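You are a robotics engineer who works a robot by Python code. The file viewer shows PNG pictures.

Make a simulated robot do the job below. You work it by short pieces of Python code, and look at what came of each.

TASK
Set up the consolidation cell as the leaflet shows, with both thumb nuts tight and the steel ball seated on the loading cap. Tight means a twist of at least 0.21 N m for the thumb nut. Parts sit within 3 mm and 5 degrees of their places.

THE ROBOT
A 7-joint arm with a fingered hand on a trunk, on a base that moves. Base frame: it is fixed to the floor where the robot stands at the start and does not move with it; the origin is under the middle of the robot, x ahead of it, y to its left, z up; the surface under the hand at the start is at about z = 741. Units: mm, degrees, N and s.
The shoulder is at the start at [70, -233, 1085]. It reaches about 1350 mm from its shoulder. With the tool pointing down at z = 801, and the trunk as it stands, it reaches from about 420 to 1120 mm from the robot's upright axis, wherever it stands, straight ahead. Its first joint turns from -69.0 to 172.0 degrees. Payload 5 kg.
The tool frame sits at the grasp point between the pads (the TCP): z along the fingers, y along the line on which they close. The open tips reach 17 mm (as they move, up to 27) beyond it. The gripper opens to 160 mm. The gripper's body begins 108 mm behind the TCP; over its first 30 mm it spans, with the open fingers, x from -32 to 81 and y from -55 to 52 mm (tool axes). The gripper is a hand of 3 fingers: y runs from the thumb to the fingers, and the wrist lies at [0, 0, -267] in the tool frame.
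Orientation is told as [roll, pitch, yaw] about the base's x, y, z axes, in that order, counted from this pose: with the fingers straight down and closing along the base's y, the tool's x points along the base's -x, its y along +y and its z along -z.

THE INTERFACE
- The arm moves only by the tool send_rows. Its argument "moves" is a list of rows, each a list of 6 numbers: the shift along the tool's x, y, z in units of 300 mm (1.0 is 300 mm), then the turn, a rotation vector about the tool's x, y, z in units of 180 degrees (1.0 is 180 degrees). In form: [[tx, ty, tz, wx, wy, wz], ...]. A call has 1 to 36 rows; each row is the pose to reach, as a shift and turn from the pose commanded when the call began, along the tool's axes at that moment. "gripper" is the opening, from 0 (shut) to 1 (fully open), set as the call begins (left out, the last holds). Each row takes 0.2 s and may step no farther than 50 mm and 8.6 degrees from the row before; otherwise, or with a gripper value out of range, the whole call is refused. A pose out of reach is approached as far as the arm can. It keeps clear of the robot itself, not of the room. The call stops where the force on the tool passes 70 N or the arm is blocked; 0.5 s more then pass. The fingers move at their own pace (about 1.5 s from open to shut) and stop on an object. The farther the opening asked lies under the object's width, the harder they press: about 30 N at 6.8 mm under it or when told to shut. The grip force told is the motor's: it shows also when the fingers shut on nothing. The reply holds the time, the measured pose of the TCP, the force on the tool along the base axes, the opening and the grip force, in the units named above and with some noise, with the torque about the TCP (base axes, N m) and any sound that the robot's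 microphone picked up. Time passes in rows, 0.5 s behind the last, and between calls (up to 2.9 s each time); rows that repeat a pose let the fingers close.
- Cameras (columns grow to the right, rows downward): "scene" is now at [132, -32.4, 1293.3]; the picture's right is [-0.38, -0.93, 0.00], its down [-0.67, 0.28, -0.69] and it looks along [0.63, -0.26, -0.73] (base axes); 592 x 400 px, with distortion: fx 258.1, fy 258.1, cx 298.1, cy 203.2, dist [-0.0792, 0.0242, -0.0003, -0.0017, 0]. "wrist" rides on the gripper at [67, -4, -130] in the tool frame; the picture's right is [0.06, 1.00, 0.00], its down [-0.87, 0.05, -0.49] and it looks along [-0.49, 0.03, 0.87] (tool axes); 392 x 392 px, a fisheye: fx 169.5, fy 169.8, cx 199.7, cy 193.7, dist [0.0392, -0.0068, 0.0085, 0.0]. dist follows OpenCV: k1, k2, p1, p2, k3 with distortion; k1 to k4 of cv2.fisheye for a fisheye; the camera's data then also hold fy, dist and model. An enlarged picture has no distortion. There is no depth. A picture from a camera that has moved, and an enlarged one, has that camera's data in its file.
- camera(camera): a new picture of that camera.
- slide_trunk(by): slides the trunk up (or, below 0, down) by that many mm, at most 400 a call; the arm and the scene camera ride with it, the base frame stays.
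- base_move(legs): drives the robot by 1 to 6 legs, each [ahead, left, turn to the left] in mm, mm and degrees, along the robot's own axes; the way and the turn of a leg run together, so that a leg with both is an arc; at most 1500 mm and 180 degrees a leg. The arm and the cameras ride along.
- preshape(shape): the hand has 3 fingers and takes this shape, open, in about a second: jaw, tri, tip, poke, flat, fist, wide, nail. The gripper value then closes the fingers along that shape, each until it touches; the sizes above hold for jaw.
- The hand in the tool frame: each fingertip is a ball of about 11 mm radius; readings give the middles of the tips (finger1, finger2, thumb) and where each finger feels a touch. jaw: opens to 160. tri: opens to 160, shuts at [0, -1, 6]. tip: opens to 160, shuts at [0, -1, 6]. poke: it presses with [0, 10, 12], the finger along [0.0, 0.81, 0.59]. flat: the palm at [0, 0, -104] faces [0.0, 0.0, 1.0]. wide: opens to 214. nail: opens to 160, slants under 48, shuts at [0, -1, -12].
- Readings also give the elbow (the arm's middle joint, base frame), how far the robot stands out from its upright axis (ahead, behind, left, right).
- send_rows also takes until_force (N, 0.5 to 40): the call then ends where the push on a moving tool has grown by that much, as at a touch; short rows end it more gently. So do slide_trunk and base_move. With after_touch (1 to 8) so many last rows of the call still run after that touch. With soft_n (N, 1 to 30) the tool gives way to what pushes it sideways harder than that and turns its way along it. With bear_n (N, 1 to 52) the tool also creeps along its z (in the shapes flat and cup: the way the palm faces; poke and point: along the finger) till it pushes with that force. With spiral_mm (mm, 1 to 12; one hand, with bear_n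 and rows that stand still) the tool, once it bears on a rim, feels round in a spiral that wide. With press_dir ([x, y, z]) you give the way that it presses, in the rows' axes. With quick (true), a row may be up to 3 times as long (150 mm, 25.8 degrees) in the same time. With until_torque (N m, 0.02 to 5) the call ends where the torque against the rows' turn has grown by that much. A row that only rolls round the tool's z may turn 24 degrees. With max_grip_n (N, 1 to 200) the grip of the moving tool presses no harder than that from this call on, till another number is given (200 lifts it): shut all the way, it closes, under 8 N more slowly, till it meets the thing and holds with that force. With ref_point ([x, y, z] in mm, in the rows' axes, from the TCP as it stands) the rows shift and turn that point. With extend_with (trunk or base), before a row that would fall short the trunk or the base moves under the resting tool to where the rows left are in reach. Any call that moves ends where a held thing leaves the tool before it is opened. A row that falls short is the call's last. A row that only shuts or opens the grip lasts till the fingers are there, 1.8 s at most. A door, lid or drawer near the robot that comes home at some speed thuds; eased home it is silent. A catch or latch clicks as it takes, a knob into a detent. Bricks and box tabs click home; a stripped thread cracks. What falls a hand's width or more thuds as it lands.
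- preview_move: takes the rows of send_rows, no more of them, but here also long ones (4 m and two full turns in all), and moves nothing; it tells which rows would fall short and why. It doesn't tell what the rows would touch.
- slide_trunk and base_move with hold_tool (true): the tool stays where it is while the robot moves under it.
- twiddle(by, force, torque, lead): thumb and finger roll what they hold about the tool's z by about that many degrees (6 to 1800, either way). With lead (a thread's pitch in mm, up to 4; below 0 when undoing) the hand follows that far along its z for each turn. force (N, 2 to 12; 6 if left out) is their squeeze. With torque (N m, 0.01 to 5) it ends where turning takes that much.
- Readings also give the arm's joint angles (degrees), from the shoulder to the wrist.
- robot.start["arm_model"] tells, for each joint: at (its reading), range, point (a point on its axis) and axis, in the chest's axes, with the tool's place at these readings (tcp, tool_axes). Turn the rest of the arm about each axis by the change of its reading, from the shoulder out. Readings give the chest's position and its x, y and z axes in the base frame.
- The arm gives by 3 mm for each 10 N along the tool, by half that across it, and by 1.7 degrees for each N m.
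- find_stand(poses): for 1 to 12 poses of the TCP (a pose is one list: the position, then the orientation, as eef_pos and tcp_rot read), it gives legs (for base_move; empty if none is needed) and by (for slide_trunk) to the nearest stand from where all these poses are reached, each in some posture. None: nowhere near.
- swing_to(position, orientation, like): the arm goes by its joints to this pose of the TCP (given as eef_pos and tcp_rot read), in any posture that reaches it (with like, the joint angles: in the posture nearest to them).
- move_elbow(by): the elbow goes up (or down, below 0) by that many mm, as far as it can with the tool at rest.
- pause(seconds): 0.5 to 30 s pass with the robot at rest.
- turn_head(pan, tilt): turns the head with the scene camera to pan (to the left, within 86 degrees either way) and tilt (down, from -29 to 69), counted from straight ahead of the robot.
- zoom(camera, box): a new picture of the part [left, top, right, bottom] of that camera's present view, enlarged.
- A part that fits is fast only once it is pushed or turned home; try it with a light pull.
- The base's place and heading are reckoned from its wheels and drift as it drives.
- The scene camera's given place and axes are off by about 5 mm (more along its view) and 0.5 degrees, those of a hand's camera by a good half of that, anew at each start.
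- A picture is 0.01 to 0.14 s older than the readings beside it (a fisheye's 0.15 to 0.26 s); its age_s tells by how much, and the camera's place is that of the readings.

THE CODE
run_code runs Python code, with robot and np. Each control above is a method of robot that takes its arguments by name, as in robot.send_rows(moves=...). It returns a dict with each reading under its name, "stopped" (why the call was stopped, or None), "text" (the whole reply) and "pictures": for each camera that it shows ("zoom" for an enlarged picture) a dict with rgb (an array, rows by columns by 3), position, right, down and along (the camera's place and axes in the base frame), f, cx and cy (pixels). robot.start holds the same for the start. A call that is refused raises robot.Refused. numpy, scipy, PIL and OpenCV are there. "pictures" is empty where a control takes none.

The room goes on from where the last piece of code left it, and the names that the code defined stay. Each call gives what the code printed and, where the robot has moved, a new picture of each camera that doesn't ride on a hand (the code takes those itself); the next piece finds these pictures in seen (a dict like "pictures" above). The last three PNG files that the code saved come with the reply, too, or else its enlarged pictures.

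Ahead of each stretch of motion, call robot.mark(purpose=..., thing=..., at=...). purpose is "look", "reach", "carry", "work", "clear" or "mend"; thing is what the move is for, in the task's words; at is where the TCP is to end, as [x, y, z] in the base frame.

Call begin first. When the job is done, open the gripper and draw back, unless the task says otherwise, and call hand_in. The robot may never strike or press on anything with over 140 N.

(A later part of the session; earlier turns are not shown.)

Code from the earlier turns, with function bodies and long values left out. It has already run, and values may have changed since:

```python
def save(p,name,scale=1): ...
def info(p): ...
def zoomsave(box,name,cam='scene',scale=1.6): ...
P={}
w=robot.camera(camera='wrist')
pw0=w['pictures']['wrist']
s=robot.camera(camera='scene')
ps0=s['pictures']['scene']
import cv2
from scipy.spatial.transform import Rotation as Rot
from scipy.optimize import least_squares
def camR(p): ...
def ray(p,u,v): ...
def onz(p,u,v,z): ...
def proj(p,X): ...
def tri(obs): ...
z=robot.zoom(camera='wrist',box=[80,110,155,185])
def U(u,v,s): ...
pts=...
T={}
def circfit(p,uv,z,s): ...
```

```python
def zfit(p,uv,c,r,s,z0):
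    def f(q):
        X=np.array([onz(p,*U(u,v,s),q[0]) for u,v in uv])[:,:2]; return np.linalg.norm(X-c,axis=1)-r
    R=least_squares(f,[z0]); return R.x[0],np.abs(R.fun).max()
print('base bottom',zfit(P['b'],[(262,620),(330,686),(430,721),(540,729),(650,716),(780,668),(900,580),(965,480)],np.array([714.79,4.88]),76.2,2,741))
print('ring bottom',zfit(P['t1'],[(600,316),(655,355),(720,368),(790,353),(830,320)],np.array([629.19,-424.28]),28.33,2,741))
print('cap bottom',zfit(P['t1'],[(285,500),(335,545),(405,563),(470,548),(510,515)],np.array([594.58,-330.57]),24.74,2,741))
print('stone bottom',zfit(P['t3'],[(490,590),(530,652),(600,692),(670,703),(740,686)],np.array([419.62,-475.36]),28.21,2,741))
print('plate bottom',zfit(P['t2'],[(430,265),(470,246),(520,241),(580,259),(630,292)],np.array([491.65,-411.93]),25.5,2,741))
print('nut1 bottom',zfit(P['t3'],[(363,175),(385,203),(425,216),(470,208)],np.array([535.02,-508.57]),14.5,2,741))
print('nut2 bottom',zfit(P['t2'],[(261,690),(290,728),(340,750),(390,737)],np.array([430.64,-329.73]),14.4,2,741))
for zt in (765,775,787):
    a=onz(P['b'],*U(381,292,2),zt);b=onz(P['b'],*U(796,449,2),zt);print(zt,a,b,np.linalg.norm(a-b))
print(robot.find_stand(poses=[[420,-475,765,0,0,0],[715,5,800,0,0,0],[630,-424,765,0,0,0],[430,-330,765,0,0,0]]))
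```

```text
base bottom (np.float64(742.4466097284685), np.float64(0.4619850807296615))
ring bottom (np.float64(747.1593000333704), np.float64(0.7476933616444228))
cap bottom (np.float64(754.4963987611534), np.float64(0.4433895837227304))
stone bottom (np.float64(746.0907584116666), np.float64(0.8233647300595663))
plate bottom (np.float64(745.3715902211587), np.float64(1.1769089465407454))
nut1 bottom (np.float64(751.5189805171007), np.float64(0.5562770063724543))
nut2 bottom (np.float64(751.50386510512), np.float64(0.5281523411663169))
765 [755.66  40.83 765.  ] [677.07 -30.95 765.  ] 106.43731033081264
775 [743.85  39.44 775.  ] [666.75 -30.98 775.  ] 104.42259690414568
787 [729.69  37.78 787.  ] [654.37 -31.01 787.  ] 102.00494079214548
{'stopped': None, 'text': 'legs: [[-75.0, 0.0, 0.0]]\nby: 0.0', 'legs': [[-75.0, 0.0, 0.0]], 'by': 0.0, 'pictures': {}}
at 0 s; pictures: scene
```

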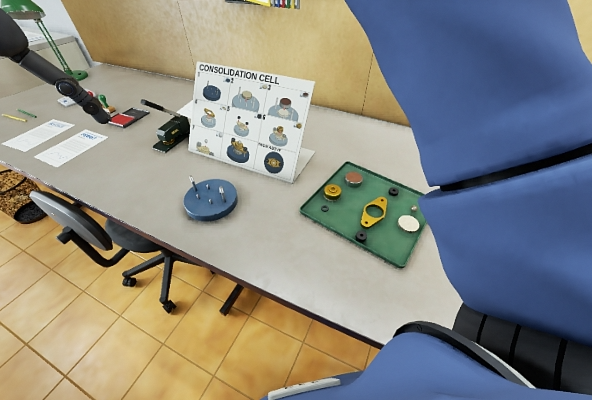

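```python
R0=np.diag([-1.,1,-1])
def Rof(rpy): return Rot.from_euler('xyz',rpy,degrees=True).as_matrix()@R0
def rpyof(R): return Rot.from_matrix(R@R0.T).as_euler('xyz',degrees=True)
class S: pass
st=S(); st.p=np.array(robot.start['eef_pos'],float); st.R=Rof(robot.start['tcp_rot']); st.last=robot.start
def row(p,R,p0=None,R0_=None):
    p0=st.p if p0 is None else p0; Rr=st.R if R0_ is None else R0_
    return [*(Rr.T@(np.array(p,float)-p0)/300),*(Rot.from_matrix(Rr.T@R).as_rotvec()/np.pi)]
def prev(wps):
    r=robot.preview_move(moves=[row(p,Rof([0,0,y])) for p,y in wps]); return r['text']
for nm,xy in dict(stone=(420,-475),nut2=(430,-330),plate=(492,-412),ring=(629,-424),cell=(715,5)).items():
    for y in (-60,0,42):
        print(nm,y,prev([([570,-100,950],y/2),([*xy,900],y),([*xy,760 if nm!='cell' else 790],y)]))
```

```text
stone -60 would fall short: row 2, 3 (row 2: joint 3, 4, 5 at its end (1 is at the shoulder); short by 56.0 mm and 4.0 degrees; another posture of the arm reaches the last pose; with extend_with the robot looks for a place from which the rows are in reach)
fingertips at the last pose, as now bent (base frame): [[490.0, -416.0, 755.0], [505.0, -442.0, 755.0], [340.0, -520.0, 757.0]]
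stone 0 would fall short: row 2, 3 (row 2: joint 3, 4, 5 at its end (1 is at the shoulder); short by 56.0 mm and 0.0 degrees; another posture of the arm reaches the last pose; with extend_with the robot looks for a place from which the rows are in reach)
fingertips at the last pose, as now bent (base frame): [[404.0, -384.0, 755.0], [434.0, -384.0, 755.0], [419.0, -566.0, 757.0]]
stone 42 would fall short: row 2, 3 (row 2: joint 3, 4, 5 at its end (1 is at the shoulder); short by 56.0 mm and 3.0 degrees; another posture of the arm reaches the last pose; with extend_with the robot looks for a place from which the rows are in reach)
fingertips at the last pose, as now bent (base frame): [[348.0, -417.0, 755.0], [370.0, -397.0, 755.0], [481.0, -542.0, 757.0]]
nut2 -60 would fall short: row 2, 3 (row 2: joint 3, 4 at its end (1 is at the shoulder); short by 58.0 mm and 7.0 degrees; the last pose is in reach with the trunk moved by 150.0 mm; with extend_with the robot looks for a place from which the rows are in reach)
fingertips at the last pose, as now bent (base frame): [[500.0, -271.0, 755.0], [515.0, -297.0, 755.0], [350.0, -375.0, 757.0]]
nut2 0 would fall short: row 2, 3 (row 2: joint 3, 4 at its end (1 is at the shoulder); short by 58.0 mm and 1.0 degrees; the last pose is in reach with the trunk moved by 150.0 mm; with extend_with the robot looks for a place from which the rows are in reach)
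fingertips at the last pose, as now bent (base frame): [[414.0, -239.0, 755.0], [444.0, -239.0, 755.0], [429.0, -421.0, 757.0]]
nut2 42 would fall short: row 2, 3 (row 2: joint 3, 4 at its end (1 is at the shoulder); short by 58.0 mm and 6.0 degrees; the last pose is in reach with the trunk moved by 150.0 mm; with extend_with the robot looks for a place from which the rows are in reach)
fingertips at the last pose, as now bent (base frame): [[358.0, -272.0, 755.0], [380.0, -252.0, 755.0], [491.0, -397.0, 757.0]]
plate -60 every row is in reach
fingertips at the last pose, as now bent (base frame): [[562.0, -353.0, 755.0], [577.0, -379.0, 755.0], [412.0, -457.0, 757.0]]
plate 0 every row is in reach
fingertips at the last pose, as now bent (base frame): [[476.0, -321.0, 755.0], [506.0, -321.0, 755.0], [491.0, -503.0, 757.0]]
plate 42 every row is in reach
fingertips at the last pose, as now bent (base frame): [[420.0, -354.0, 755.0], [442.0, -334.0, 755.0], [553.0, -479.0, 757.0]]
ring -60 every row is in reach
fingertips at the last pose, as now bent (base frame): [[699.0, -365.0, 755.0], [714.0, -391.0, 755.0], [549.0, -469.0, 757.0]]
ring 0 every row is in reach
fingertips at the last pose, as now bent (base frame): [[613.0, -333.0, 755.0], [643.0, -333.0, 755.0], [628.0, -515.0, 757.0]]
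ring 42 every row is in reach
fingertips at the last pose, as now bent (base frame): [[557.0, -366.0, 755.0], [579.0, -346.0, 755.0], [690.0, -491.0, 757.0]]
cell -60 every row is in reach
fingertips at the last pose, as now bent (base frame): [[785.0, 64.0, 784.0], [800.0, 38.0, 784.0], [635.0, -40.0, 786.0]]
cell 0 every row is in reach
fingertips at the last pose, as now bent (base frame): [[699.0, 96.0, 784.0], [729.0, 96.0, 784.0], [714.0, -86.0, 787.0]]
cell 42 every row is in reach
fingertips at the last pose, as now bent (base frame): [[643.0, 63.0, 784.0], [665.0, 83.0, 784.0], [776.0, -62.0, 787.0]]
at 0 s; pictures: scene
```

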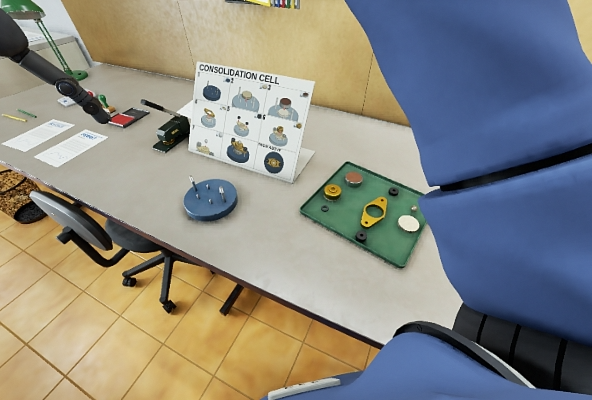

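```python
AM=robot.start['arm_model']
q0=np.array(AM['at']); QR=np.array(AM['range']); JP=np.array(AM['point']); JA=np.array(AM['axis']); JA/=np.linalg.norm(JA,axis=1)[:,None]
def fk(q):
    R=np.eye(3);t=np.zeros(3);pts=[]
    for i in range(7):
        Ri=Rot.from_rotvec(JA[i]*np.radians(q[i]-q0[i])).as_matrix()
        pts.append(R@JP[i]+t)
        t=R@(JP[i]-Ri@JP[i])+t; R=R@Ri
    return R@np.array(AM['tcp'])+t, R@np.array(AM['tool_axes']).T, pts
def ik(p,R,chest,qi):
    mid=QR.mean(1);half=(QR[:,1]-QR[:,0])/2
    def f(q):
        a,Rr,_=fk(q)
        return np.r_[(a+chest-p),5*np.degrees(Rot.from_matrix(Rr@R.T).as_rotvec()),0.5*((q-mid)/half)**4]
    r=least_squares(f,np.clip(qi,QR[:,0]+.1,QR[:,1]-.1),bounds=(QR[:,0],QR[:,1]),max_nfev=200)
    return r.x,np.abs(r.fun[:6]).max(),np.minimum(r.x-QR[:,0],QR[:,1]-r.x).min()
for sh in [(0,0,150),(0,0,220),(-120,0,0),(-150,0,0),(-100,100,0),(-100,0,100)]:
    ch=np.array([5,-1.7,1085.6])+sh
    print(sh)
    for nm,(p,y) in dict(st=((420,-475,760),-20),st2=((420,-475,880),-20),n2=((430,-330,760),-20),n22=((430,-330,880),-20),ring=((629,-424,760),0),cell=((715,5,780),42),cell2=((715,5,880),42)).items():
        q,e,m=ik(np.array(p,float),Rof([0,0,y]),ch,q0); print('  ',nm,q.round(0),round(e,1),round(m,1),(fk(q)[2][3]+ch).round(0))
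```

```text
(0, 0, 150)
   st [  86.   85. -105.  135.  -77.  -13.   69.] 0.0 7.3 [ 154. -791. 1222.]
   st2 [ 143.   84. -147.  140.  -84.    1.   74.] 2.8 0.0 [ 145. -790. 1285.]
   n2 [  98.   64. -122.  142.  -71.  -16.   94.] 0.0 2.4 [ 347. -724. 1259.]
   n22 [ 134.   56. -147.  144.  -61.    2.   96.] 13.1 0.0 [ 331. -688. 1444.]
   ring [ 100.   62. -119.  115.  -70.   -4.   50.] 0.0 14.2 [ 358. -717. 1269.]
   cell [ 101.   17. -119.  102.  -63.    6.   42.] 0.0 20.8 [ 610. -365. 1327.]
   cell2 [ 111.   17. -119.  105.  -63.   14.   44.] 0.0 21.0 [ 587. -366. 1416.]
(0, 0, 220)
   st [ 71.  83. -99. 131. -70. -20.  65.] 0.0 13.1 [ 169. -787. 1267.]
   st2 [  97.   86. -109.  138.  -82.   -8.   71.] 0.0 2.1 [ 144. -792. 1304.]
   n2 [  85.   64. -117.  137.  -69.  -23.   89.] 0.0 7.4 [ 347. -722. 1268.]
   n22 [ 123.   56. -147.  144.  -58.  -10.   96.] 1.6 0.0 [ 366. -686. 1465.]
   ring [  89.   62. -114.  111.  -67.   -9.   47.] 0.0 16.8 [ 366. -713. 1288.]
   cell [  94.   17. -118.   99.  -63.    0.   39.] 0.0 20.8 [ 618. -363. 1332.]
   cell2 [ 104.   17. -119.  103.  -63.    8.   43.] 0.0 20.9 [ 605. -365. 1425.]
(-120, 0, 0)
   st [ 128.   73. -131.  127.  -81.    6.   71.] 0.0 3.3 [ 112. -764. 1185.]
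   st2 [ 149.   69. -141.  127.  -84.   18.   70.] 0.0 0.0 [  89. -749. 1266.]
   n2 [ 122.   58. -127.  133.  -73.    7.   91.] 0.0 11.1 [ 238. -692. 1243.]
   n22 [ 138.   56. -129.  133.  -75.   20.   91.] 0.0 9.2 [ 194. -681. 1326.]
   ring [ 117.   52. -127.  102.  -72.   13.   47.] 0.0 12.1 [ 289. -658. 1238.]
   cell [ 113.   12. -122.   87.  -65.   24.   32.] 0.0 19.4 [ 470. -323. 1285.]
   cell2 [ 121.   11. -123.   87.  -65.   32.   32.] 0.0 18.9 [ 437. -314. 1358.]
(-150, 0, 0)
   st [ 127.   71. -131.  124.  -79.    7.   69.] 0.0 5.0 [ 106. -754. 1196.]
   st2 [ 146.   66. -139.  123.  -83.   18.   69.] 0.0 1.3 [  82. -739. 1276.]
   n2 [ 121.   56. -126.  129.  -72.    7.   89.] 0.0 12.0 [ 222. -682. 1245.]
   n22 [ 137.   54. -130.  129.  -74.   20.   89.] 0.0 9.8 [ 180. -670. 1330.]
   ring [ 116.   49. -127.   98.  -71.   15.   45.] 0.0 12.5 [ 278. -641. 1239.]
   cell [ 112.   11. -122.   82.  -65.   25.   29.] 0.0 18.9 [ 445. -308. 1277.]
   cell2 [ 120.   10. -125.   82.  -66.   34.   28.] 0.0 18.3 [ 414. -297. 1350.]
(-100, 100, 0)
   st [ 145.   81. -147.  122.  -84.    5.   57.] 5.6 0.0 [  59. -685. 1158.]
   st2 [ 152.   72. -147.  120.  -84.   16.   60.] 42.4 0.0 [  87. -663. 1240.]
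   n2 [ 127.   70. -130.  131.  -78.    6.   78.] 0.0 5.6 [ 160. -651. 1201.]
   n22 [ 146.   66. -137.  131.  -82.   19.   77.] 0.0 2.1 [ 131. -638. 1279.]
   ring [ 119.   59. -129.   99.  -75.   12.   37.] 0.0 9.4 [ 252. -603. 1221.]
   cell [ 114.   22. -122.   95.  -65.   21.   29.] 0.0 18.6 [ 464. -316. 1287.]
   cell2 [ 123.   21. -125.   94.  -66.   29.   28.] 0.0 17.8 [ 431. -305. 1361.]
(-100, 0, 100)
   st [ 108.   76. -121.  127.  -77.   -4.   69.] 0.0 7.3 [ 132. -772. 1221.]
   st2 [ 133.   75. -133.  130.  -83.    8.   71.] 0.0 1.1 [ 113. -769. 1287.]
   n2 [ 107.   59. -123.  133.  -71.   -5.   90.] 0.0 11.5 [ 276. -700. 1263.]
   n22 [ 126.   58. -127.  136.  -73.    8.   93.] 0.0 8.2 [ 243. -697. 1355.]
   ring [ 106.   55. -122.  103.  -70.    5.   47.] 0.0 14.3 [ 314. -673. 1264.]
   cell [ 104.   14. -120.   89.  -64.   15.   33.] 0.0 19.9 [ 511. -335. 1308.]
   cell2 [ 113.   13. -121.   91.  -64.   23.   34.] 0.0 19.7 [ 486. -332. 1389.]
at 0 s; pictures: none, as the robot has not moved
```

```python
for sh,hd in [((0,0,0),-25),((0,0,0),-35),((0,0,100),-25),((-60,0,0),-25),((-60,60,0),-35),((0,100,0),-46),((0,100,80),-46)]:
    ch=np.array([5,-1.7,1085.6]); Rb=Rot.from_euler('z',hd,degrees=True).as_matrix()
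    print(sh,hd)
    for nm,(p,y) in dict(st=((420,-475,760),-20),st2=((420,-475,880),-20),n2=((430,-330,760),-20),n22=((430,-330,880),-20),ring=((629,-424,760),0),cell=((715,5,780),42),cell2=((715,5,900),42)).items():
        q,e,m=ik(Rb.T@(np.array(p,float)-sh),Rb.T@Rof([0,0,y]),ch,q0); print('  ',nm,q.round(0),round(e,1),round(m,1),(Rb@(fk(q)[2][3]+ch)+sh).round(0))
```

```text
(0, 0, 0) -25
   st [ 119.   47. -124.  130.  -69.    8.   73.] 0.0 13.9 [ 127. -750. 1266.]
   st2 [ 133.   46. -125.  130.  -71.   21.   73.] 0.0 13.5 [  84. -723. 1353.]
   n2 [ 117.   32. -119.  135.  -64.    7.   94.] 0.0 8.8 [ 253. -677. 1297.]
   n22 [ 130.   34. -116.  135.  -65.   21.   94.] 0.0 8.8 [ 191. -660. 1388.]
   ring [ 114.   27. -122.  105.  -65.   15.   50.] 0.0 18.8 [ 300. -651. 1279.]
   cell [ 114.  -11. -112.   89.  -63.   24.   34.] 0.0 12.1 [ 481. -328. 1293.]
   cell2 [ 125.  -10. -111.   89.  -62.   35.   34.] 0.0 12.8 [ 436. -313. 1387.]
(0, 0, 0) -35
   st [ 117.   35. -121.  125.  -66.   10.   71.] 0.0 18.4 [ 113. -723. 1286.]
   st2 [ 129.   35. -121.  125.  -66.   22.   71.] 0.0 17.6 [  70. -692. 1377.]
   n2 [ 116.   21. -117.  130.  -62.    9.   90.] 0.0 14.3 [ 223. -653. 1310.]
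   n22 [ 128.   23. -113.  130.  -62.   22.   90.] 0.0 14.3 [ 163. -631. 1403.]
   ring [ 113.   15. -120.   99.  -63.   18.   48.] 0.0 20.6 [ 281. -619. 1285.]
   cell [ 113.  -21. -108.   82.  -66.   25.   28.] 0.0 1.8 [ 448. -311. 1275.]
   cell2 [ 125.  -20. -108.   82.  -63.   36.   29.] 0.0 2.7 [ 404. -290. 1374.]
(0, 0, 100) -25
   st [ 106.   48. -122.  127.  -68.   -3.   71.] 0.0 16.1 [ 152. -764. 1282.]
   st2 [ 121.   47. -124.  130.  -69.   10.   73.] 0.0 13.7 [ 120. -747. 1381.]
   n2 [ 106.   32. -120.  132.  -65.   -4.   91.] 0.0 11.8 [ 289. -687. 1304.]
   n22 [ 119.   33. -119.  135.  -64.    9.   94.] 0.0 8.6 [ 244. -674. 1414.]
   ring [ 104.   28. -120.  103.  -65.    7.   49.] 0.0 19.3 [ 321. -664. 1295.]
   cell [ 104.  -11. -113.   87.  -65.   15.   32.] 0.0 11.6 [ 507. -335. 1304.]
   cell2 [ 115.  -11. -112.   90.  -63.   25.   35.] 0.0 12.3 [ 475. -326. 1410.]
(-60, 0, 0) -25
   st [ 117.   43. -123.  123.  -68.   10.   71.] 0.0 16.2 [ 112. -732. 1271.]
   st2 [ 131.   41. -125.  123.  -69.   22.   71.] 0.0 14.8 [  73. -704. 1360.]
   n2 [ 116.   29. -119.  127.  -64.    9.   90.] 0.0 16.5 [ 219. -659. 1297.]
   n22 [ 129.   30. -118.  127.  -64.   22.   89.] 0.0 16.5 [ 165. -639. 1389.]
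   ring [ 112.   23. -122.   96.  -65.   18.   47.] 0.0 18.8 [ 277. -621. 1273.]
   cell [ 112.  -14. -114.   79.  -65.   27.   27.] 0.0 8.8 [ 432. -299. 1275.]
   cell2 [ 123.  -14. -114.   78.  -64.   38.   27.] 0.0 8.8 [ 392. -280. 1366.]
(-60, 60, 0) -35
   st [ 115.   34. -122.  113.  -66.   13.   62.] 0.0 18.0 [  67. -661. 1279.]
   st2 [ 127.   33. -124.  113.  -67.   24.   61.] 0.0 17.0 [  34. -628. 1369.]
   n2 [ 115.   23. -118.  120.  -63.   12.   79.] 0.0 21.0 [ 153. -605. 1300.]
   n22 [ 127.   23. -117.  120.  -63.   24.   79.] 0.0 20.7 [ 106. -577. 1392.]
   ring [ 111.   13. -121.   86.  -65.   22.   38.] 0.0 19.3 [ 241. -549. 1268.]
   cell [ 111.  -21. -112.   74.  -67.   28.   19.] 0.0 2.4 [ 391. -260. 1262.]
   cell2 [ 123.  -20. -112.   73.  -65.   39.   20.] 0.0 2.6 [ 353. -236. 1356.]
(0, 100, 0) -46
   st [ 115.   27. -121.  111.  -65.   14.   55.] 0.0 19.4 [  48. -612. 1286.]
   st2 [ 126.   26. -122.  111.  -65.   25.   55.] 0.0 18.7 [  19. -575. 1377.]
   n2 [ 115.   18. -117.  120.  -62.   12.   73.] 0.0 22.1 [ 126. -570. 1306.]
   n22 [ 127.   19. -115.  120.  -62.   24.   73.] 0.0 22.0 [  81. -536. 1399.]
   ring [ 111.    6. -120.   85.  -64.   23.   33.] 0.0 20.2 [ 232. -513. 1271.]
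   cell [100. -23. -94.  75. -84.  11.  11.] 0.7 0.0 [ 407. -292. 1174.]
   cell2 [ 119.  -23. -100.   77.  -74.   31.   14.] 0.0 0.0 [ 370. -254. 1326.]
(0, 100, 80) -46
   st [ 107.   27. -120.  109.  -64.    7.   54.] 0.0 19.6 [  63. -629. 1298.]
   st2 [ 118.   27. -121.  112.  -65.   18.   56.] 0.0 19.2 [  39. -602. 1398.]
   n2 [ 107.   17. -118.  118.  -62.    5.   71.] 0.0 21.7 [ 148. -586. 1314.]
   n22 [ 119.   18. -117.  120.  -62.   16.   73.] 0.0 22.2 [ 112. -560. 1419.]
   ring [ 104.    6. -119.   84.  -64.   17.   32.] 0.0 20.1 [ 244. -527. 1285.]
   cell [ 92. -23. -96.  74. -84.   3.   9.] 1.9 0.0 [ 412. -298. 1180.]
   cell2 [105. -23. -95.  76. -83.  16.  11.] 0.1 0.0 [ 401. -286. 1295.]
at 0 s; pictures: none, as the robot has not moved
```

```python
LOG=[]
def upd(r,show=True,resync=False):
    st.last=r; LOG.append({k:v for k,v in r.items() if k!='pictures'})
    if resync or r.get('stopped'):
        st.p=np.array(r['eef_pos'],float); st.R=Rof(r['tcp_rot'])
    if show: print(r['text'])
    return r
robot.mark(purpose='reach',thing='porous stone',at=[420,-475,765])
r=upd(robot.base_move(legs=[[-25,0,-23]]),resync=True)
r=upd(robot.turn_head(pan=3,tilt=46.5),show=True,resync=True)
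```

```text
time_s: 1.7
eef_pos: [670.2, -44.3, 1077.9]
tcp_rot: [0.0, 0.2, -23.2]
contact_force: [-0.2, 0.0, 0.4]
moment: [-0.06, -0.02, 0.03]
width: 159.7
grasp_force: 0.0
shape: jaw
fingertips: [[14.4, 89.9, 5.5], [-15.5, 89.8, 5.9], [-1.0, -91.9, 4.6]]
joint angles: [128.9, -1.0, -98.2, 86.6, -83.6, 39.2, 87.0]
elbow: [371.0, -369.5, 1432.2]
trunk travel left (down, up): [-475.0, 465.0]
robot x, y, heading: [-23.9, 0.6, -23.3]
stands out: [712.0, 280.0, 331.0, 304.0]
chest position: [-19.9, 3.8, 1083.8]
chest axes: [[0.9188, -0.3948, -0.0046], [0.3948, 0.9188, 0.0006], [0.004, -0.0023, 1.0]]
head pan, tilt: [-22.2, 46.5]
time_s: 3.0
eef_pos: [669.9, -44.3, 1078.0]
tcp_rot: [0.0, 0.1, -23.2]
contact_force: [0.1, 0.5, -0.4]
moment: [-0.01, -0.01, 0.02]
width: 159.7
grasp_force: 0.1
shape: jaw
fingertips: [[14.4, 89.9, 5.5], [-15.5, 89.8, 5.9], [-1.0, -91.9, 4.6]]
joint angles: [128.9, -1.0, -98.2, 86.7, -83.7, 39.2, 87.0]
elbow: [372.1, -366.3, 1435.3]
trunk travel left (down, up): [-475.0, 465.0]
robot x, y, heading: [-23.9, 0.6, -23.3]
stands out: [711.0, 280.0, 330.0, 304.0]
chest position: [-20.3, 3.6, 1083.9]
chest axes: [[0.9188, -0.3947, -0.0043], [0.3947, 0.9188, 0.0009], [0.0036, -0.0025, 1.0]]
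head pan, tilt: [2.9, 46.5]
at 3 s; pictures: scene
```

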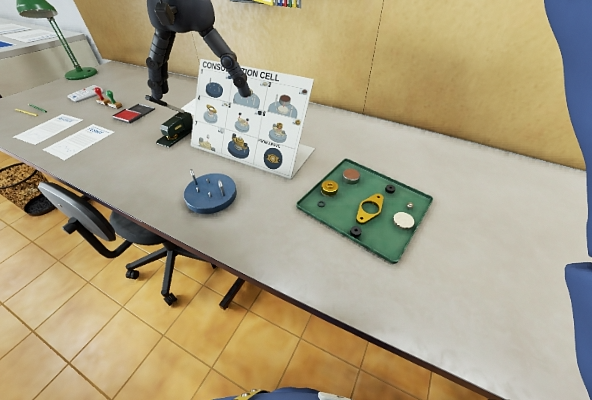

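```python
def full(cam):
    return robot.camera(camera=cam)['pictures'][cam]
def zoomat(cam,X,half=None,name=None,scale=2):
    p=full(cam); u,v=proj(p,X)[0]
    if cam=='wrist': hw=hh=half or 33
    else: hw=half or 40; hh=hw*0.674
    z=robot.zoom(camera=cam,box=[int(round(u-hw)),int(round(v-hh)),int(round(u+hw)),int(round(v+hh))]); q=z['pictures']['zoom']
    q['tcp']=np.array(st.last['eef_pos'],float); q['Rt']=Rof(st.last['tcp_rot']); q['cam']=cam
    if name: save(q,name,scale)
    return q
P['s_cell']=zoomat('scene',[700,5,790],name='a.png')
P['w1_cell']=zoomat('wrist',[700,5,790],half=42,name='b.png',scale=2.5)
P['w1']=full('wrist'); save(P['w1'],'c.png',2.5)
for k in ('s_cell','w1_cell'): print(info({a:b for a,b in P[k].items() if a not in('tcp','Rt')}))
```

```text
{'position': [105.0, -47.0, 1293.3], 'right': [-0.3478, -0.9376, -0.0011], 'down': [-0.6823, 0.2539, -0.6855], 'along': [0.643, -0.2377, -0.7281], 'f': 1858.9, 'cx': 946.6, 'cy': 318.3, 'age_s': 0.034, 'rgb': (399, 592, 3), 'cam': 'scene'}
{'position': [606.9, -21.7, 1209.1], 'right': [0.3368, 0.9416, 0.0004], 'down': [0.8209, -0.2939, 0.4897], 'along': [0.4612, -0.1646, -0.8719], 'f': 664.0, 'cx': 91.7, 'cy': 445.6, 'age_s': 0.216, 'rgb': (392, 392, 3), 'cam': 'wrist'}
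at 3 s; pictures: a.png, b.png, c.png
```

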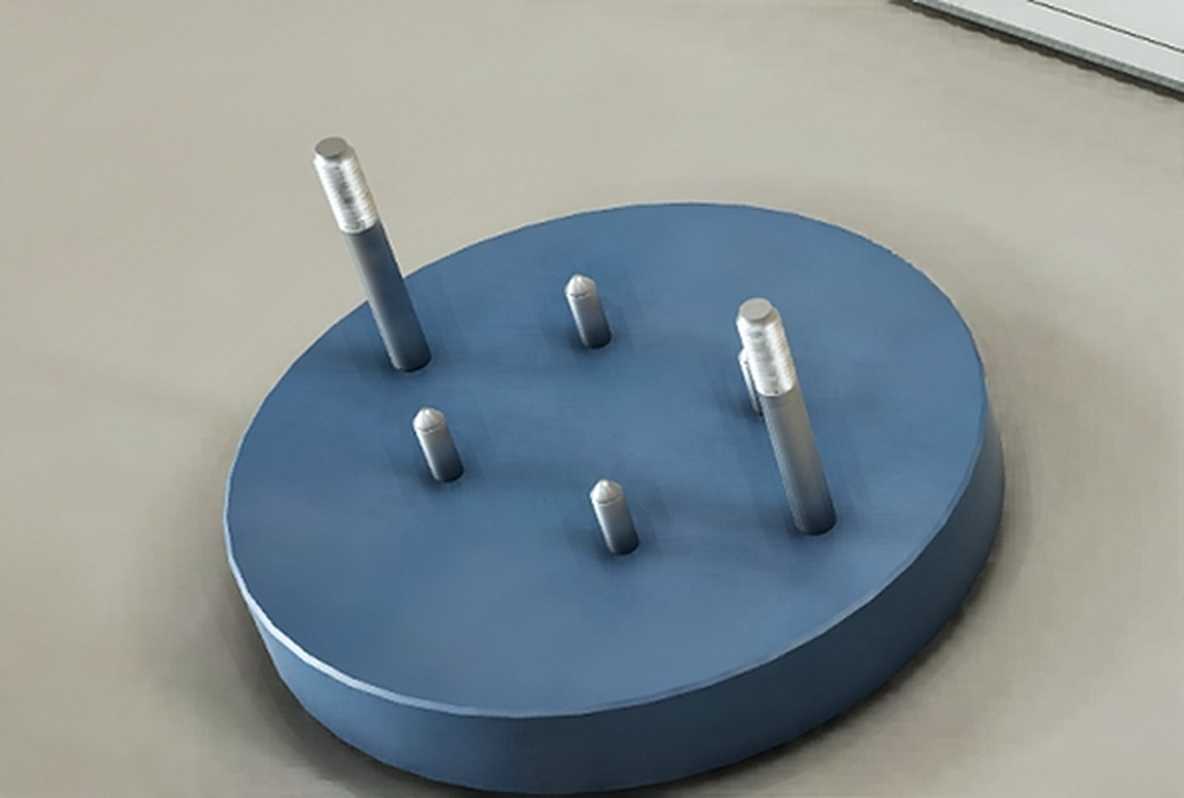

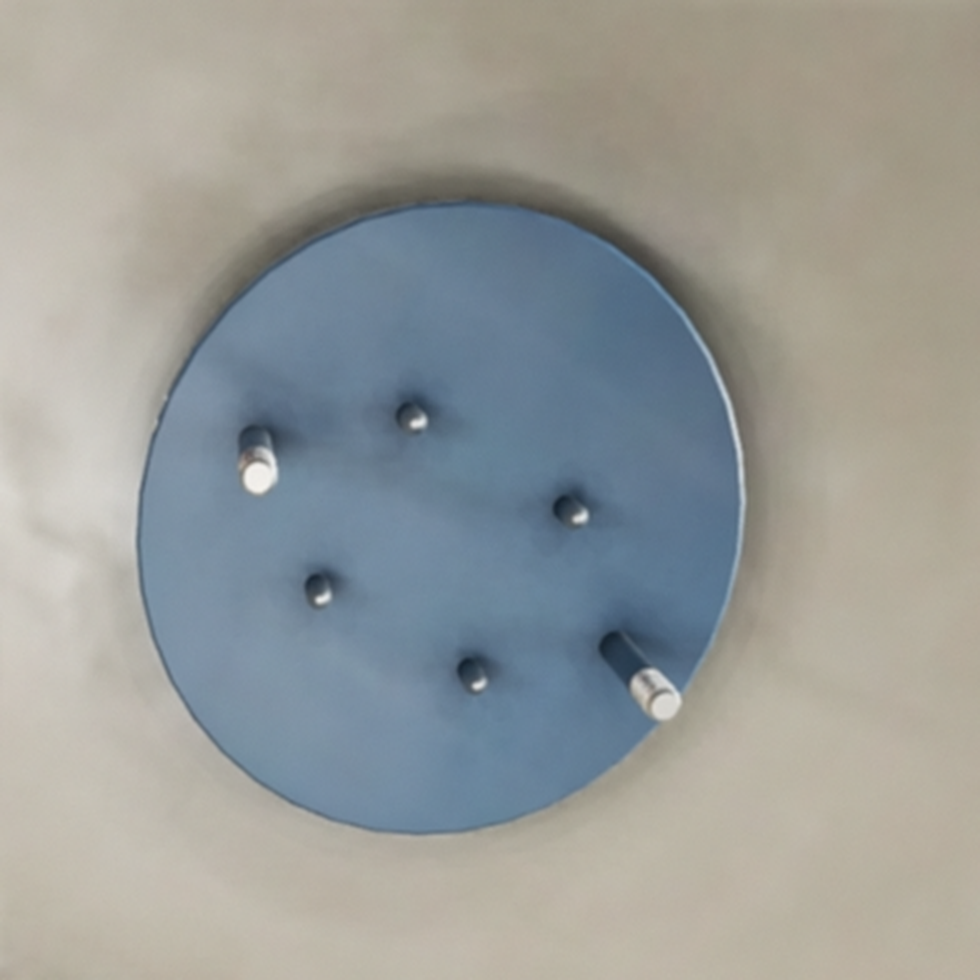

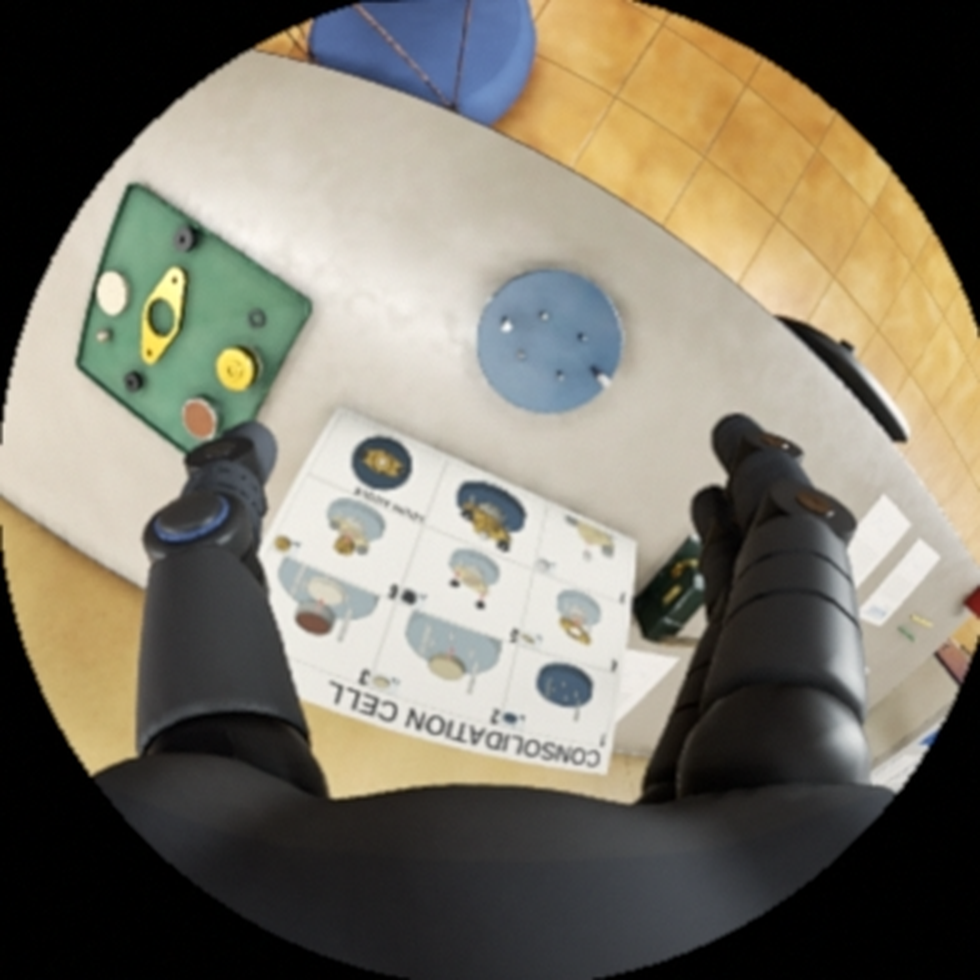

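```python
P['s_t1']=zoomat('scene',[590,-375,765],half=42,name='a.png')
P['s_t2']=zoomat('scene',[460,-440,760],half=54,name='b.png')
P['w1_t']=zoomat('wrist',[490,-410,760],half=45,name='c.png',scale=2.5)
for k in ('s_t1','s_t2','w1_t'): print(info({a:b for a,b in P[k].items() if a not in('tcp','Rt')}))
```

```text
{'position': [105.0, -47.0, 1293.3], 'right': [-0.3478, -0.9376, -0.0011], 'down': [-0.6823, 0.2539, -0.6855], 'along': [0.643, -0.2377, -0.7281], 'f': 1793.5, 'cx': -27.0, 'cy': 320.3, 'age_s': 0.034, 'rgb': (399, 592, 3), 'cam': 'scene'}
{'position': [105.0, -47.0, 1293.3], 'right': [-0.3478, -0.9376, -0.0011], 'down': [-0.6823, 0.2539, -0.6855], 'along': [0.643, -0.2377, -0.7281], 'f': 1364.6, 'cx': -179.9, 'cy': 153.9, 'age_s': 0.034, 'rgb': (399, 592, 3), 'cam': 'scene'}
{'position': [606.9, -21.7, 1209.1], 'right': [0.3368, 0.9416, 0.0004], 'down': [0.8209, -0.2939, 0.4897], 'along': [0.4612, -0.1646, -0.8719], 'f': 194.8, 'cx': 417.7, 'cy': 417.7, 'age_s': 0.216, 'rgb': (392, 392, 3), 'cam': 'wrist'}
at 3 s; pictures: a.png, b.png, c.png
```

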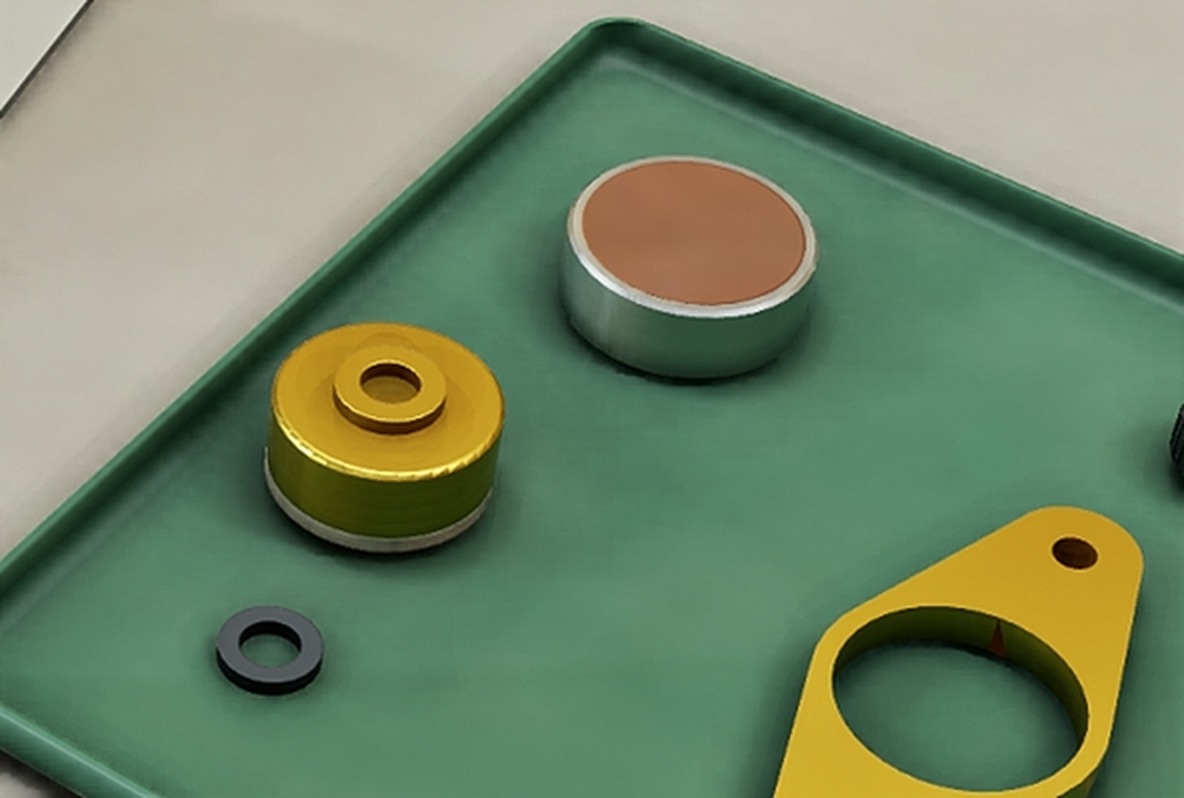

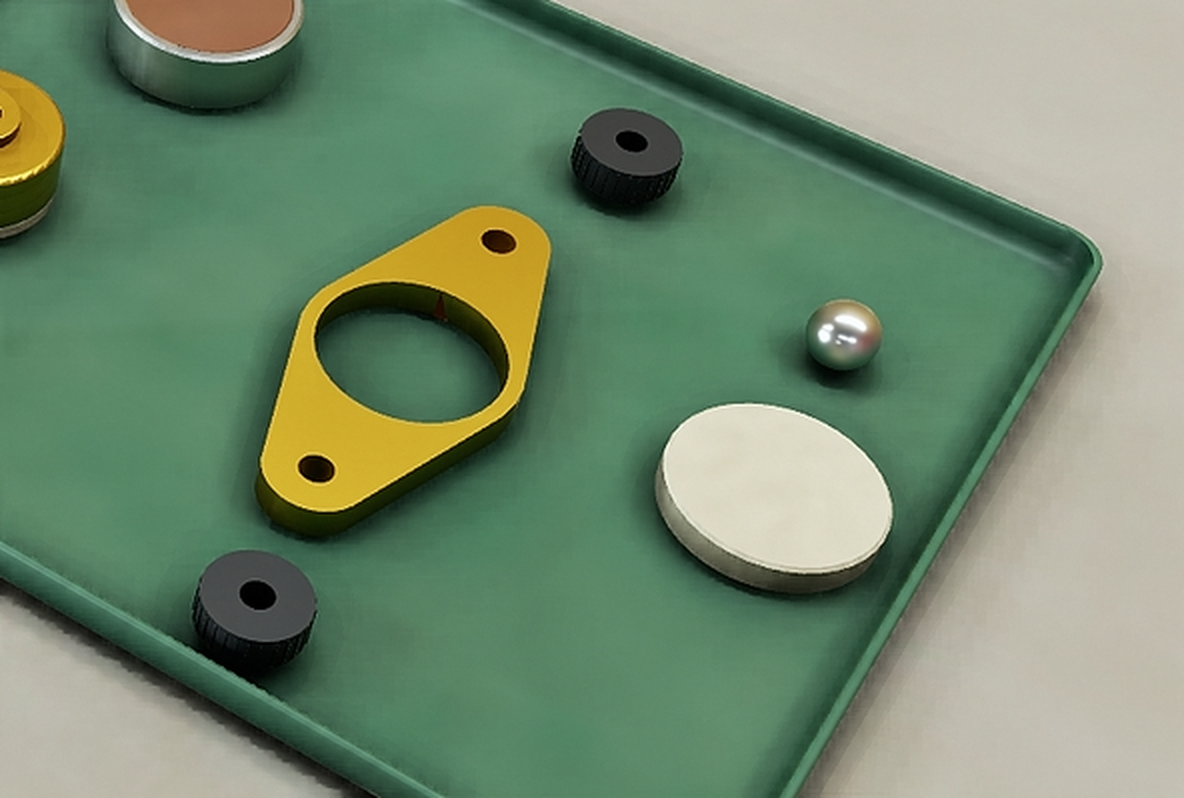

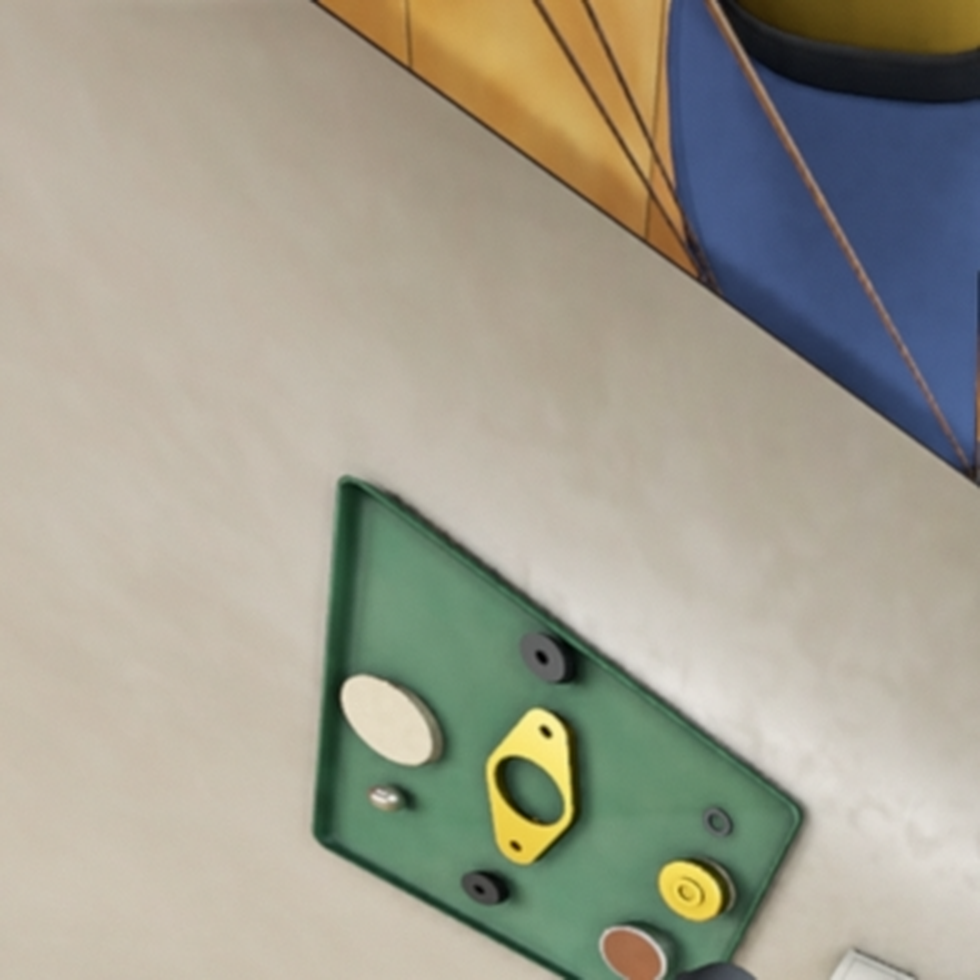

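```python
OBS=[] # (point name, picture key, u, v)
def ob(n,k,u,v,s): OBS.append((n,k,*U(u,v,s)))
for n,a,b in [('A',(331,147),(663,704)),('B',(757,308),(257,477)),('Ab',(411,358),(617,648)),('Bb',(816,520),(255,442)),
              ('p1b',(596,337),(471,672)),('p2b',(447,470),(568,508)),('p3b',(623,542),(411,415))]:
    ob(n,'s_cell',*a,2); ob(n,'w1_cell',*b,2.5)
for n,k,a,b in [('h1','s_t2',(498,241),(515,846)),('h2','s_t2',(316,468),(545,731)),('n1','s_t2',(631,141),(481,888)),('n2','s_t2',(257,594),(541,657)),
              ('ball','s_t2',(844,335),(387,797)),('cap','s_t1',(390,382),(686,891)),('wash','s_t1',(269,645),(716,821))]:
    ob(n,k,*a,2); ob(n,'w1_t',*b,2.5)
for n in dict.fromkeys(o[0] for o in OBS):
    X,e=tri([(P[k],u,v) for m,k,u,v in OBS if m==n]); T[n]=X; print(n,X,np.round(e,2))
print(np.linalg.norm(T['A']-T['B']),np.linalg.norm(T['h1']-T['h2']))
ps1=full('scene'); P['s1']=ps1
for n,a,b in [('lfTR',(314,80),(290,700)),('lfTL',(198,59),(607,773)),('lfBR',(291,178),(339,407))]:
    print(n,tri([(ps1,*a),(P['w1'],*U(*b,2.5))]))
print(onz(ps1,315,149,755),onz(ps1,291,178,755))
```

```text
A [737.4   38.88 834.59] [2.57 2.57]
B [659.87 -31.67 836.46] [2.82 2.82]
Ab [738.6   39.55 778.69] [2.58 2.58]
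Bb [660.05 -31.15 781.44] [3.07 3.07]
p1b [731.63   2.88 779.19] [2.93 2.93]
p2b [700.68  35.74 779.99] [2.48 2.48]
p3b [667.07   5.45 781.08] [2.55 2.55]
h1 [ 509.48 -445.76  775.74] [5.76 5.76]
h2 [ 456.08 -359.15  775.52] [4.98 4.98]
n1 [ 526.19 -496.93  780.47] [5.08 5.08]
n2 [ 423.38 -323.36  780.28] [4.7 4.7]
ball [ 448.34 -510.49  775.96] [5.47 5.47]
cap [ 587.37 -326.61  792.53] [4.62 4.62]
wash [ 548.58 -284.23  767.24] [4.7 4.7]
104.83753923940142 101.75177699219384
lfTR (array([ 942.99, -417.6 ,  948.15]), [2.6132572261933333, 2.613257226193339])
lfTL (array([1055.03,  -60.03, 1029.49]), [7.08758742649862, 7.087587426498707])
lfBR (array([ 682.71, -240.41,  764.6 ]), [3.940607280459829, 3.940607280459807])
[ 809.56 -372.5   755.  ] [ 690.63 -239.74  755.  ]
at 3 s; pictures: none, as the robot has not moved
```

```python
from scipy.interpolate import CubicSpline, PchipInterpolator
def cur():
    return np.array(st.last['eef_pos'],float), Rof(st.last['tcp_rot'])
def plan(wps,step=42,astep=7.5,ease=True,nmin=1):
    """wps: list of (pos, yaw). smooth path from the measured pose"""
    p0,Rm=cur(); e0=np.array(st.last['tcp_rot'],float)
    Q=[np.r_[p0,e0]]+[np.r_[p,(0,0,y) if np.isscalar(y) else y] for p,y in wps]
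    Q=np.array(Q,float)
    d=[max(np.linalg.norm(b[:3]-a[:3])/step,np.linalg.norm(b[3:]-a[3:])/astep,1e-3) for a,b in zip(Q,Q[1:])]
    s=np.r_[0,np.cumsum(d)]; f=PchipInterpolator(s,Q)
    ss=np.linspace(0,s[-1],600); D=f(ss); dd=np.diff(D,axis=0)
    c=np.r_[0,np.cumsum(np.maximum(np.linalg.norm(dd[:,:3],axis=1)/step,np.linalg.norm(dd[:,3:],axis=1)/astep)+1e-9)]
    L=c[-1]
    if ease and L>1.5:
        n=max(int(np.ceil(L+1.2)),nmin); w=np.ones(n); w[0]=.5; w[-1]=.35
        if n>4: w[-2]=.75
        while (w/w.sum()*L).max()>1.05: w=np.insert(w,1,1.)
    else:
        n=max(int(np.ceil(L)),nmin); w=np.ones(n)
    t=np.cumsum(w)/w.sum()*L
    out=f(np.interp(t,c,ss))
    return [row(q[:3],Rof(q[3:]),p0,Rm) for q in out],out
def brief(r):
    keys=[k for k in r if k not in ('pictures','text','joint angles','elbow','trunk travel left (down, up)','robot x, y, heading','stands out','chest position','chest axes','head pan, tilt','shape')]
    print({k:r[k] for k in keys}); print('  q',r.get('joint angles'),'chest',r.get('chest position'))
def go(wps,step=42,astep=7.5,ease=True,nmin=1,hold=0,show=True,**kw):
    rows,out=plan(wps,step,astep,ease,nmin)
    rows=rows+[rows[-1]]*hold
    r=robot.send_rows(moves=[[float(a) for a in x] for x in rows],**kw); upd(r,show=False)
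    if show: print(len(rows),'rows'); brief(r)
    return r
rows,out=plan([([415,-470,865],50)]); print(len(rows)); print(robot.preview_move(moves=rows)['text'])
r=go([([415,-470,865],50)],gripper=70/160)
P['w2']=full('wrist'); save(P['w2'],'c.png',2.5)
```

```text
15
every row is in reach
fingertips at the last pose, as now bent (base frame): [[335.0, -422.0, 859.0], [354.0, -399.0, 859.0], [484.0, -528.0, 860.0]]
15 rows
{'stopped': None, 'time_s': 7.1, 'eef_pos': [414.5, -470.2, 864.7], 'tcp_rot': [0.1, 0.1, 49.8], 'contact_force': [-0.2, -0.3, -0.3], 'moment': [-0.01, -0.02, 0.0], 'width': 69.7, 'grasp_force': 0.1, 'fingertips': [[14.8, 46.4, 6.9], [-14.9, 44.6, 5.3], [-0.4, -47.2, 5.3]], "joints allow a turn about the tool's z of": [170.0, -170.0]}
  q [135.2, 45.5, -129.4, 129.7, -67.6, 20.2, 4.5] chest [-22.2, -0.7, 1085.9]
at 7 s; pictures: scene, c.png
```

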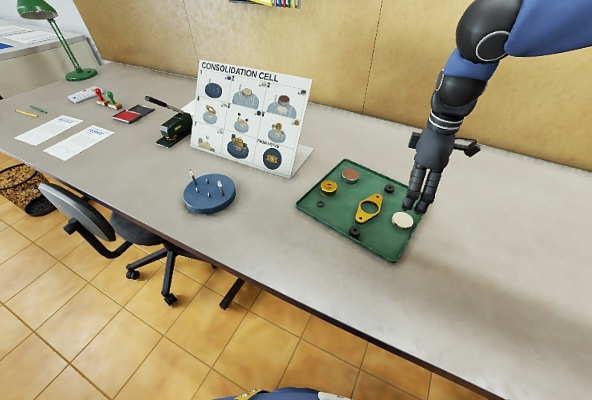

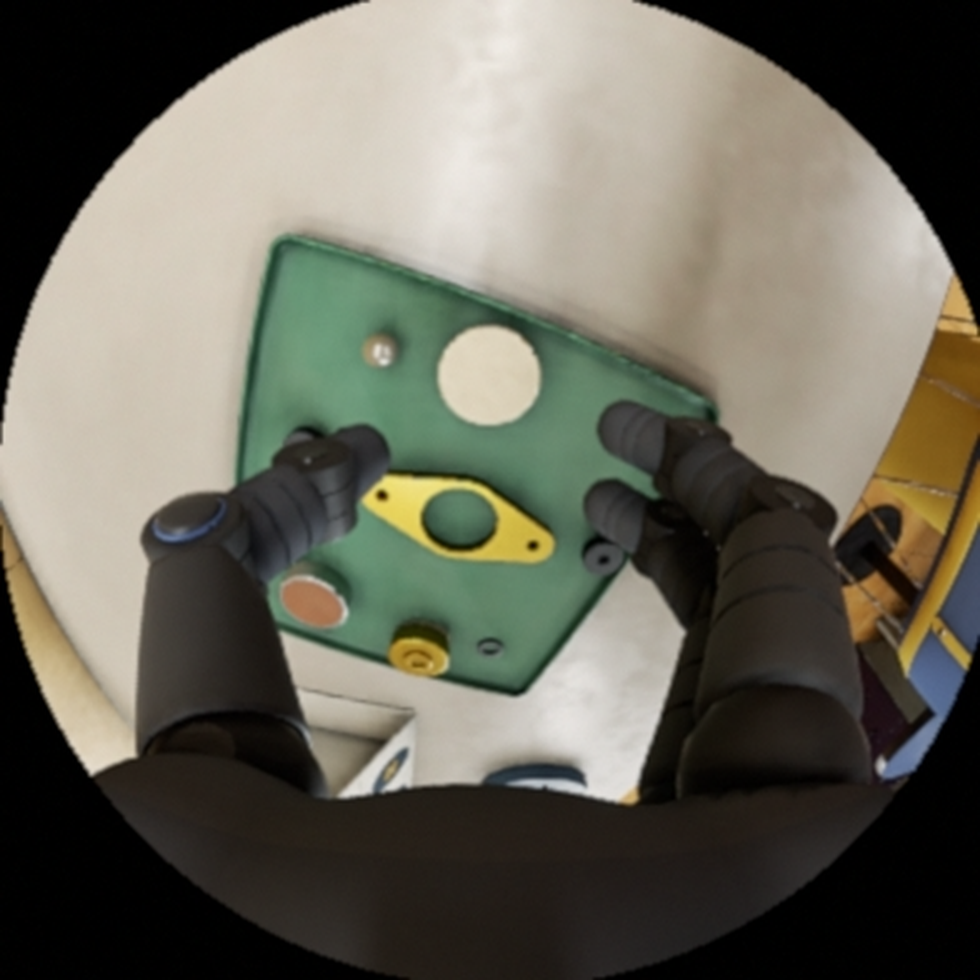

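```python
def zoombox(cam,box,name=None,scale=2):
    q=robot.zoom(camera=cam,box=box)['pictures']['zoom']
    q['tcp']=np.array(st.last['eef_pos'],float); q['Rt']=Rof(st.last['tcp_rot']); q['cam']=cam
    if name: save(q,name,scale)
    return q
P['w2_a']=zoombox('wrist',[135,100,225,190],'a.png',2.5)
P['w2_b']=zoombox('wrist',[135,165,255,285],'b.png',2.5)
P['s2_h']=zoombox('scene',[365,150,475,235],'c.png',2)
for k in ('w2_a','w2_b','s2_h'): print(info({a:b for a,b in P[k].items() if a not in('tcp','Rt')}))
```

```text
{'position': [374.5, -523.6, 992.6], 'right': [-0.8019, 0.5973, 0.0036], 'down': [0.5212, 0.6967, 0.4928], 'along': [0.2919, 0.3972, -0.8701], 'f': 635.8, 'cx': 283.6, 'cy': 405.9, 'age_s': 0.213, 'rgb': (392, 392, 3), 'cam': 'wrist'}
{'position': [374.5, -523.6, 992.6], 'right': [-0.8019, 0.5973, 0.0036], 'down': [0.5212, 0.6967, 0.4928], 'along': [0.2919, 0.3972, -0.8701], 'f': 484.6, 'cx': 212.5, 'cy': 89.1, 'age_s': 0.213, 'rgb': (392, 392, 3), 'cam': 'wrist'}
{'position': [102.3, -50.6, 1293.9], 'right': [-0.3478, -0.9376, -0.0044], 'down': [-0.6809, 0.2558, -0.6862], 'along': [0.6445, -0.2356, -0.7274], 'f': 1164.1, 'cx': -271.7, 'cy': 249.4, 'age_s': 0.03, 'rgb': (399, 592, 3), 'cam': 'scene'}
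at 7 s; pictures: a.png, b.png, c.png
```

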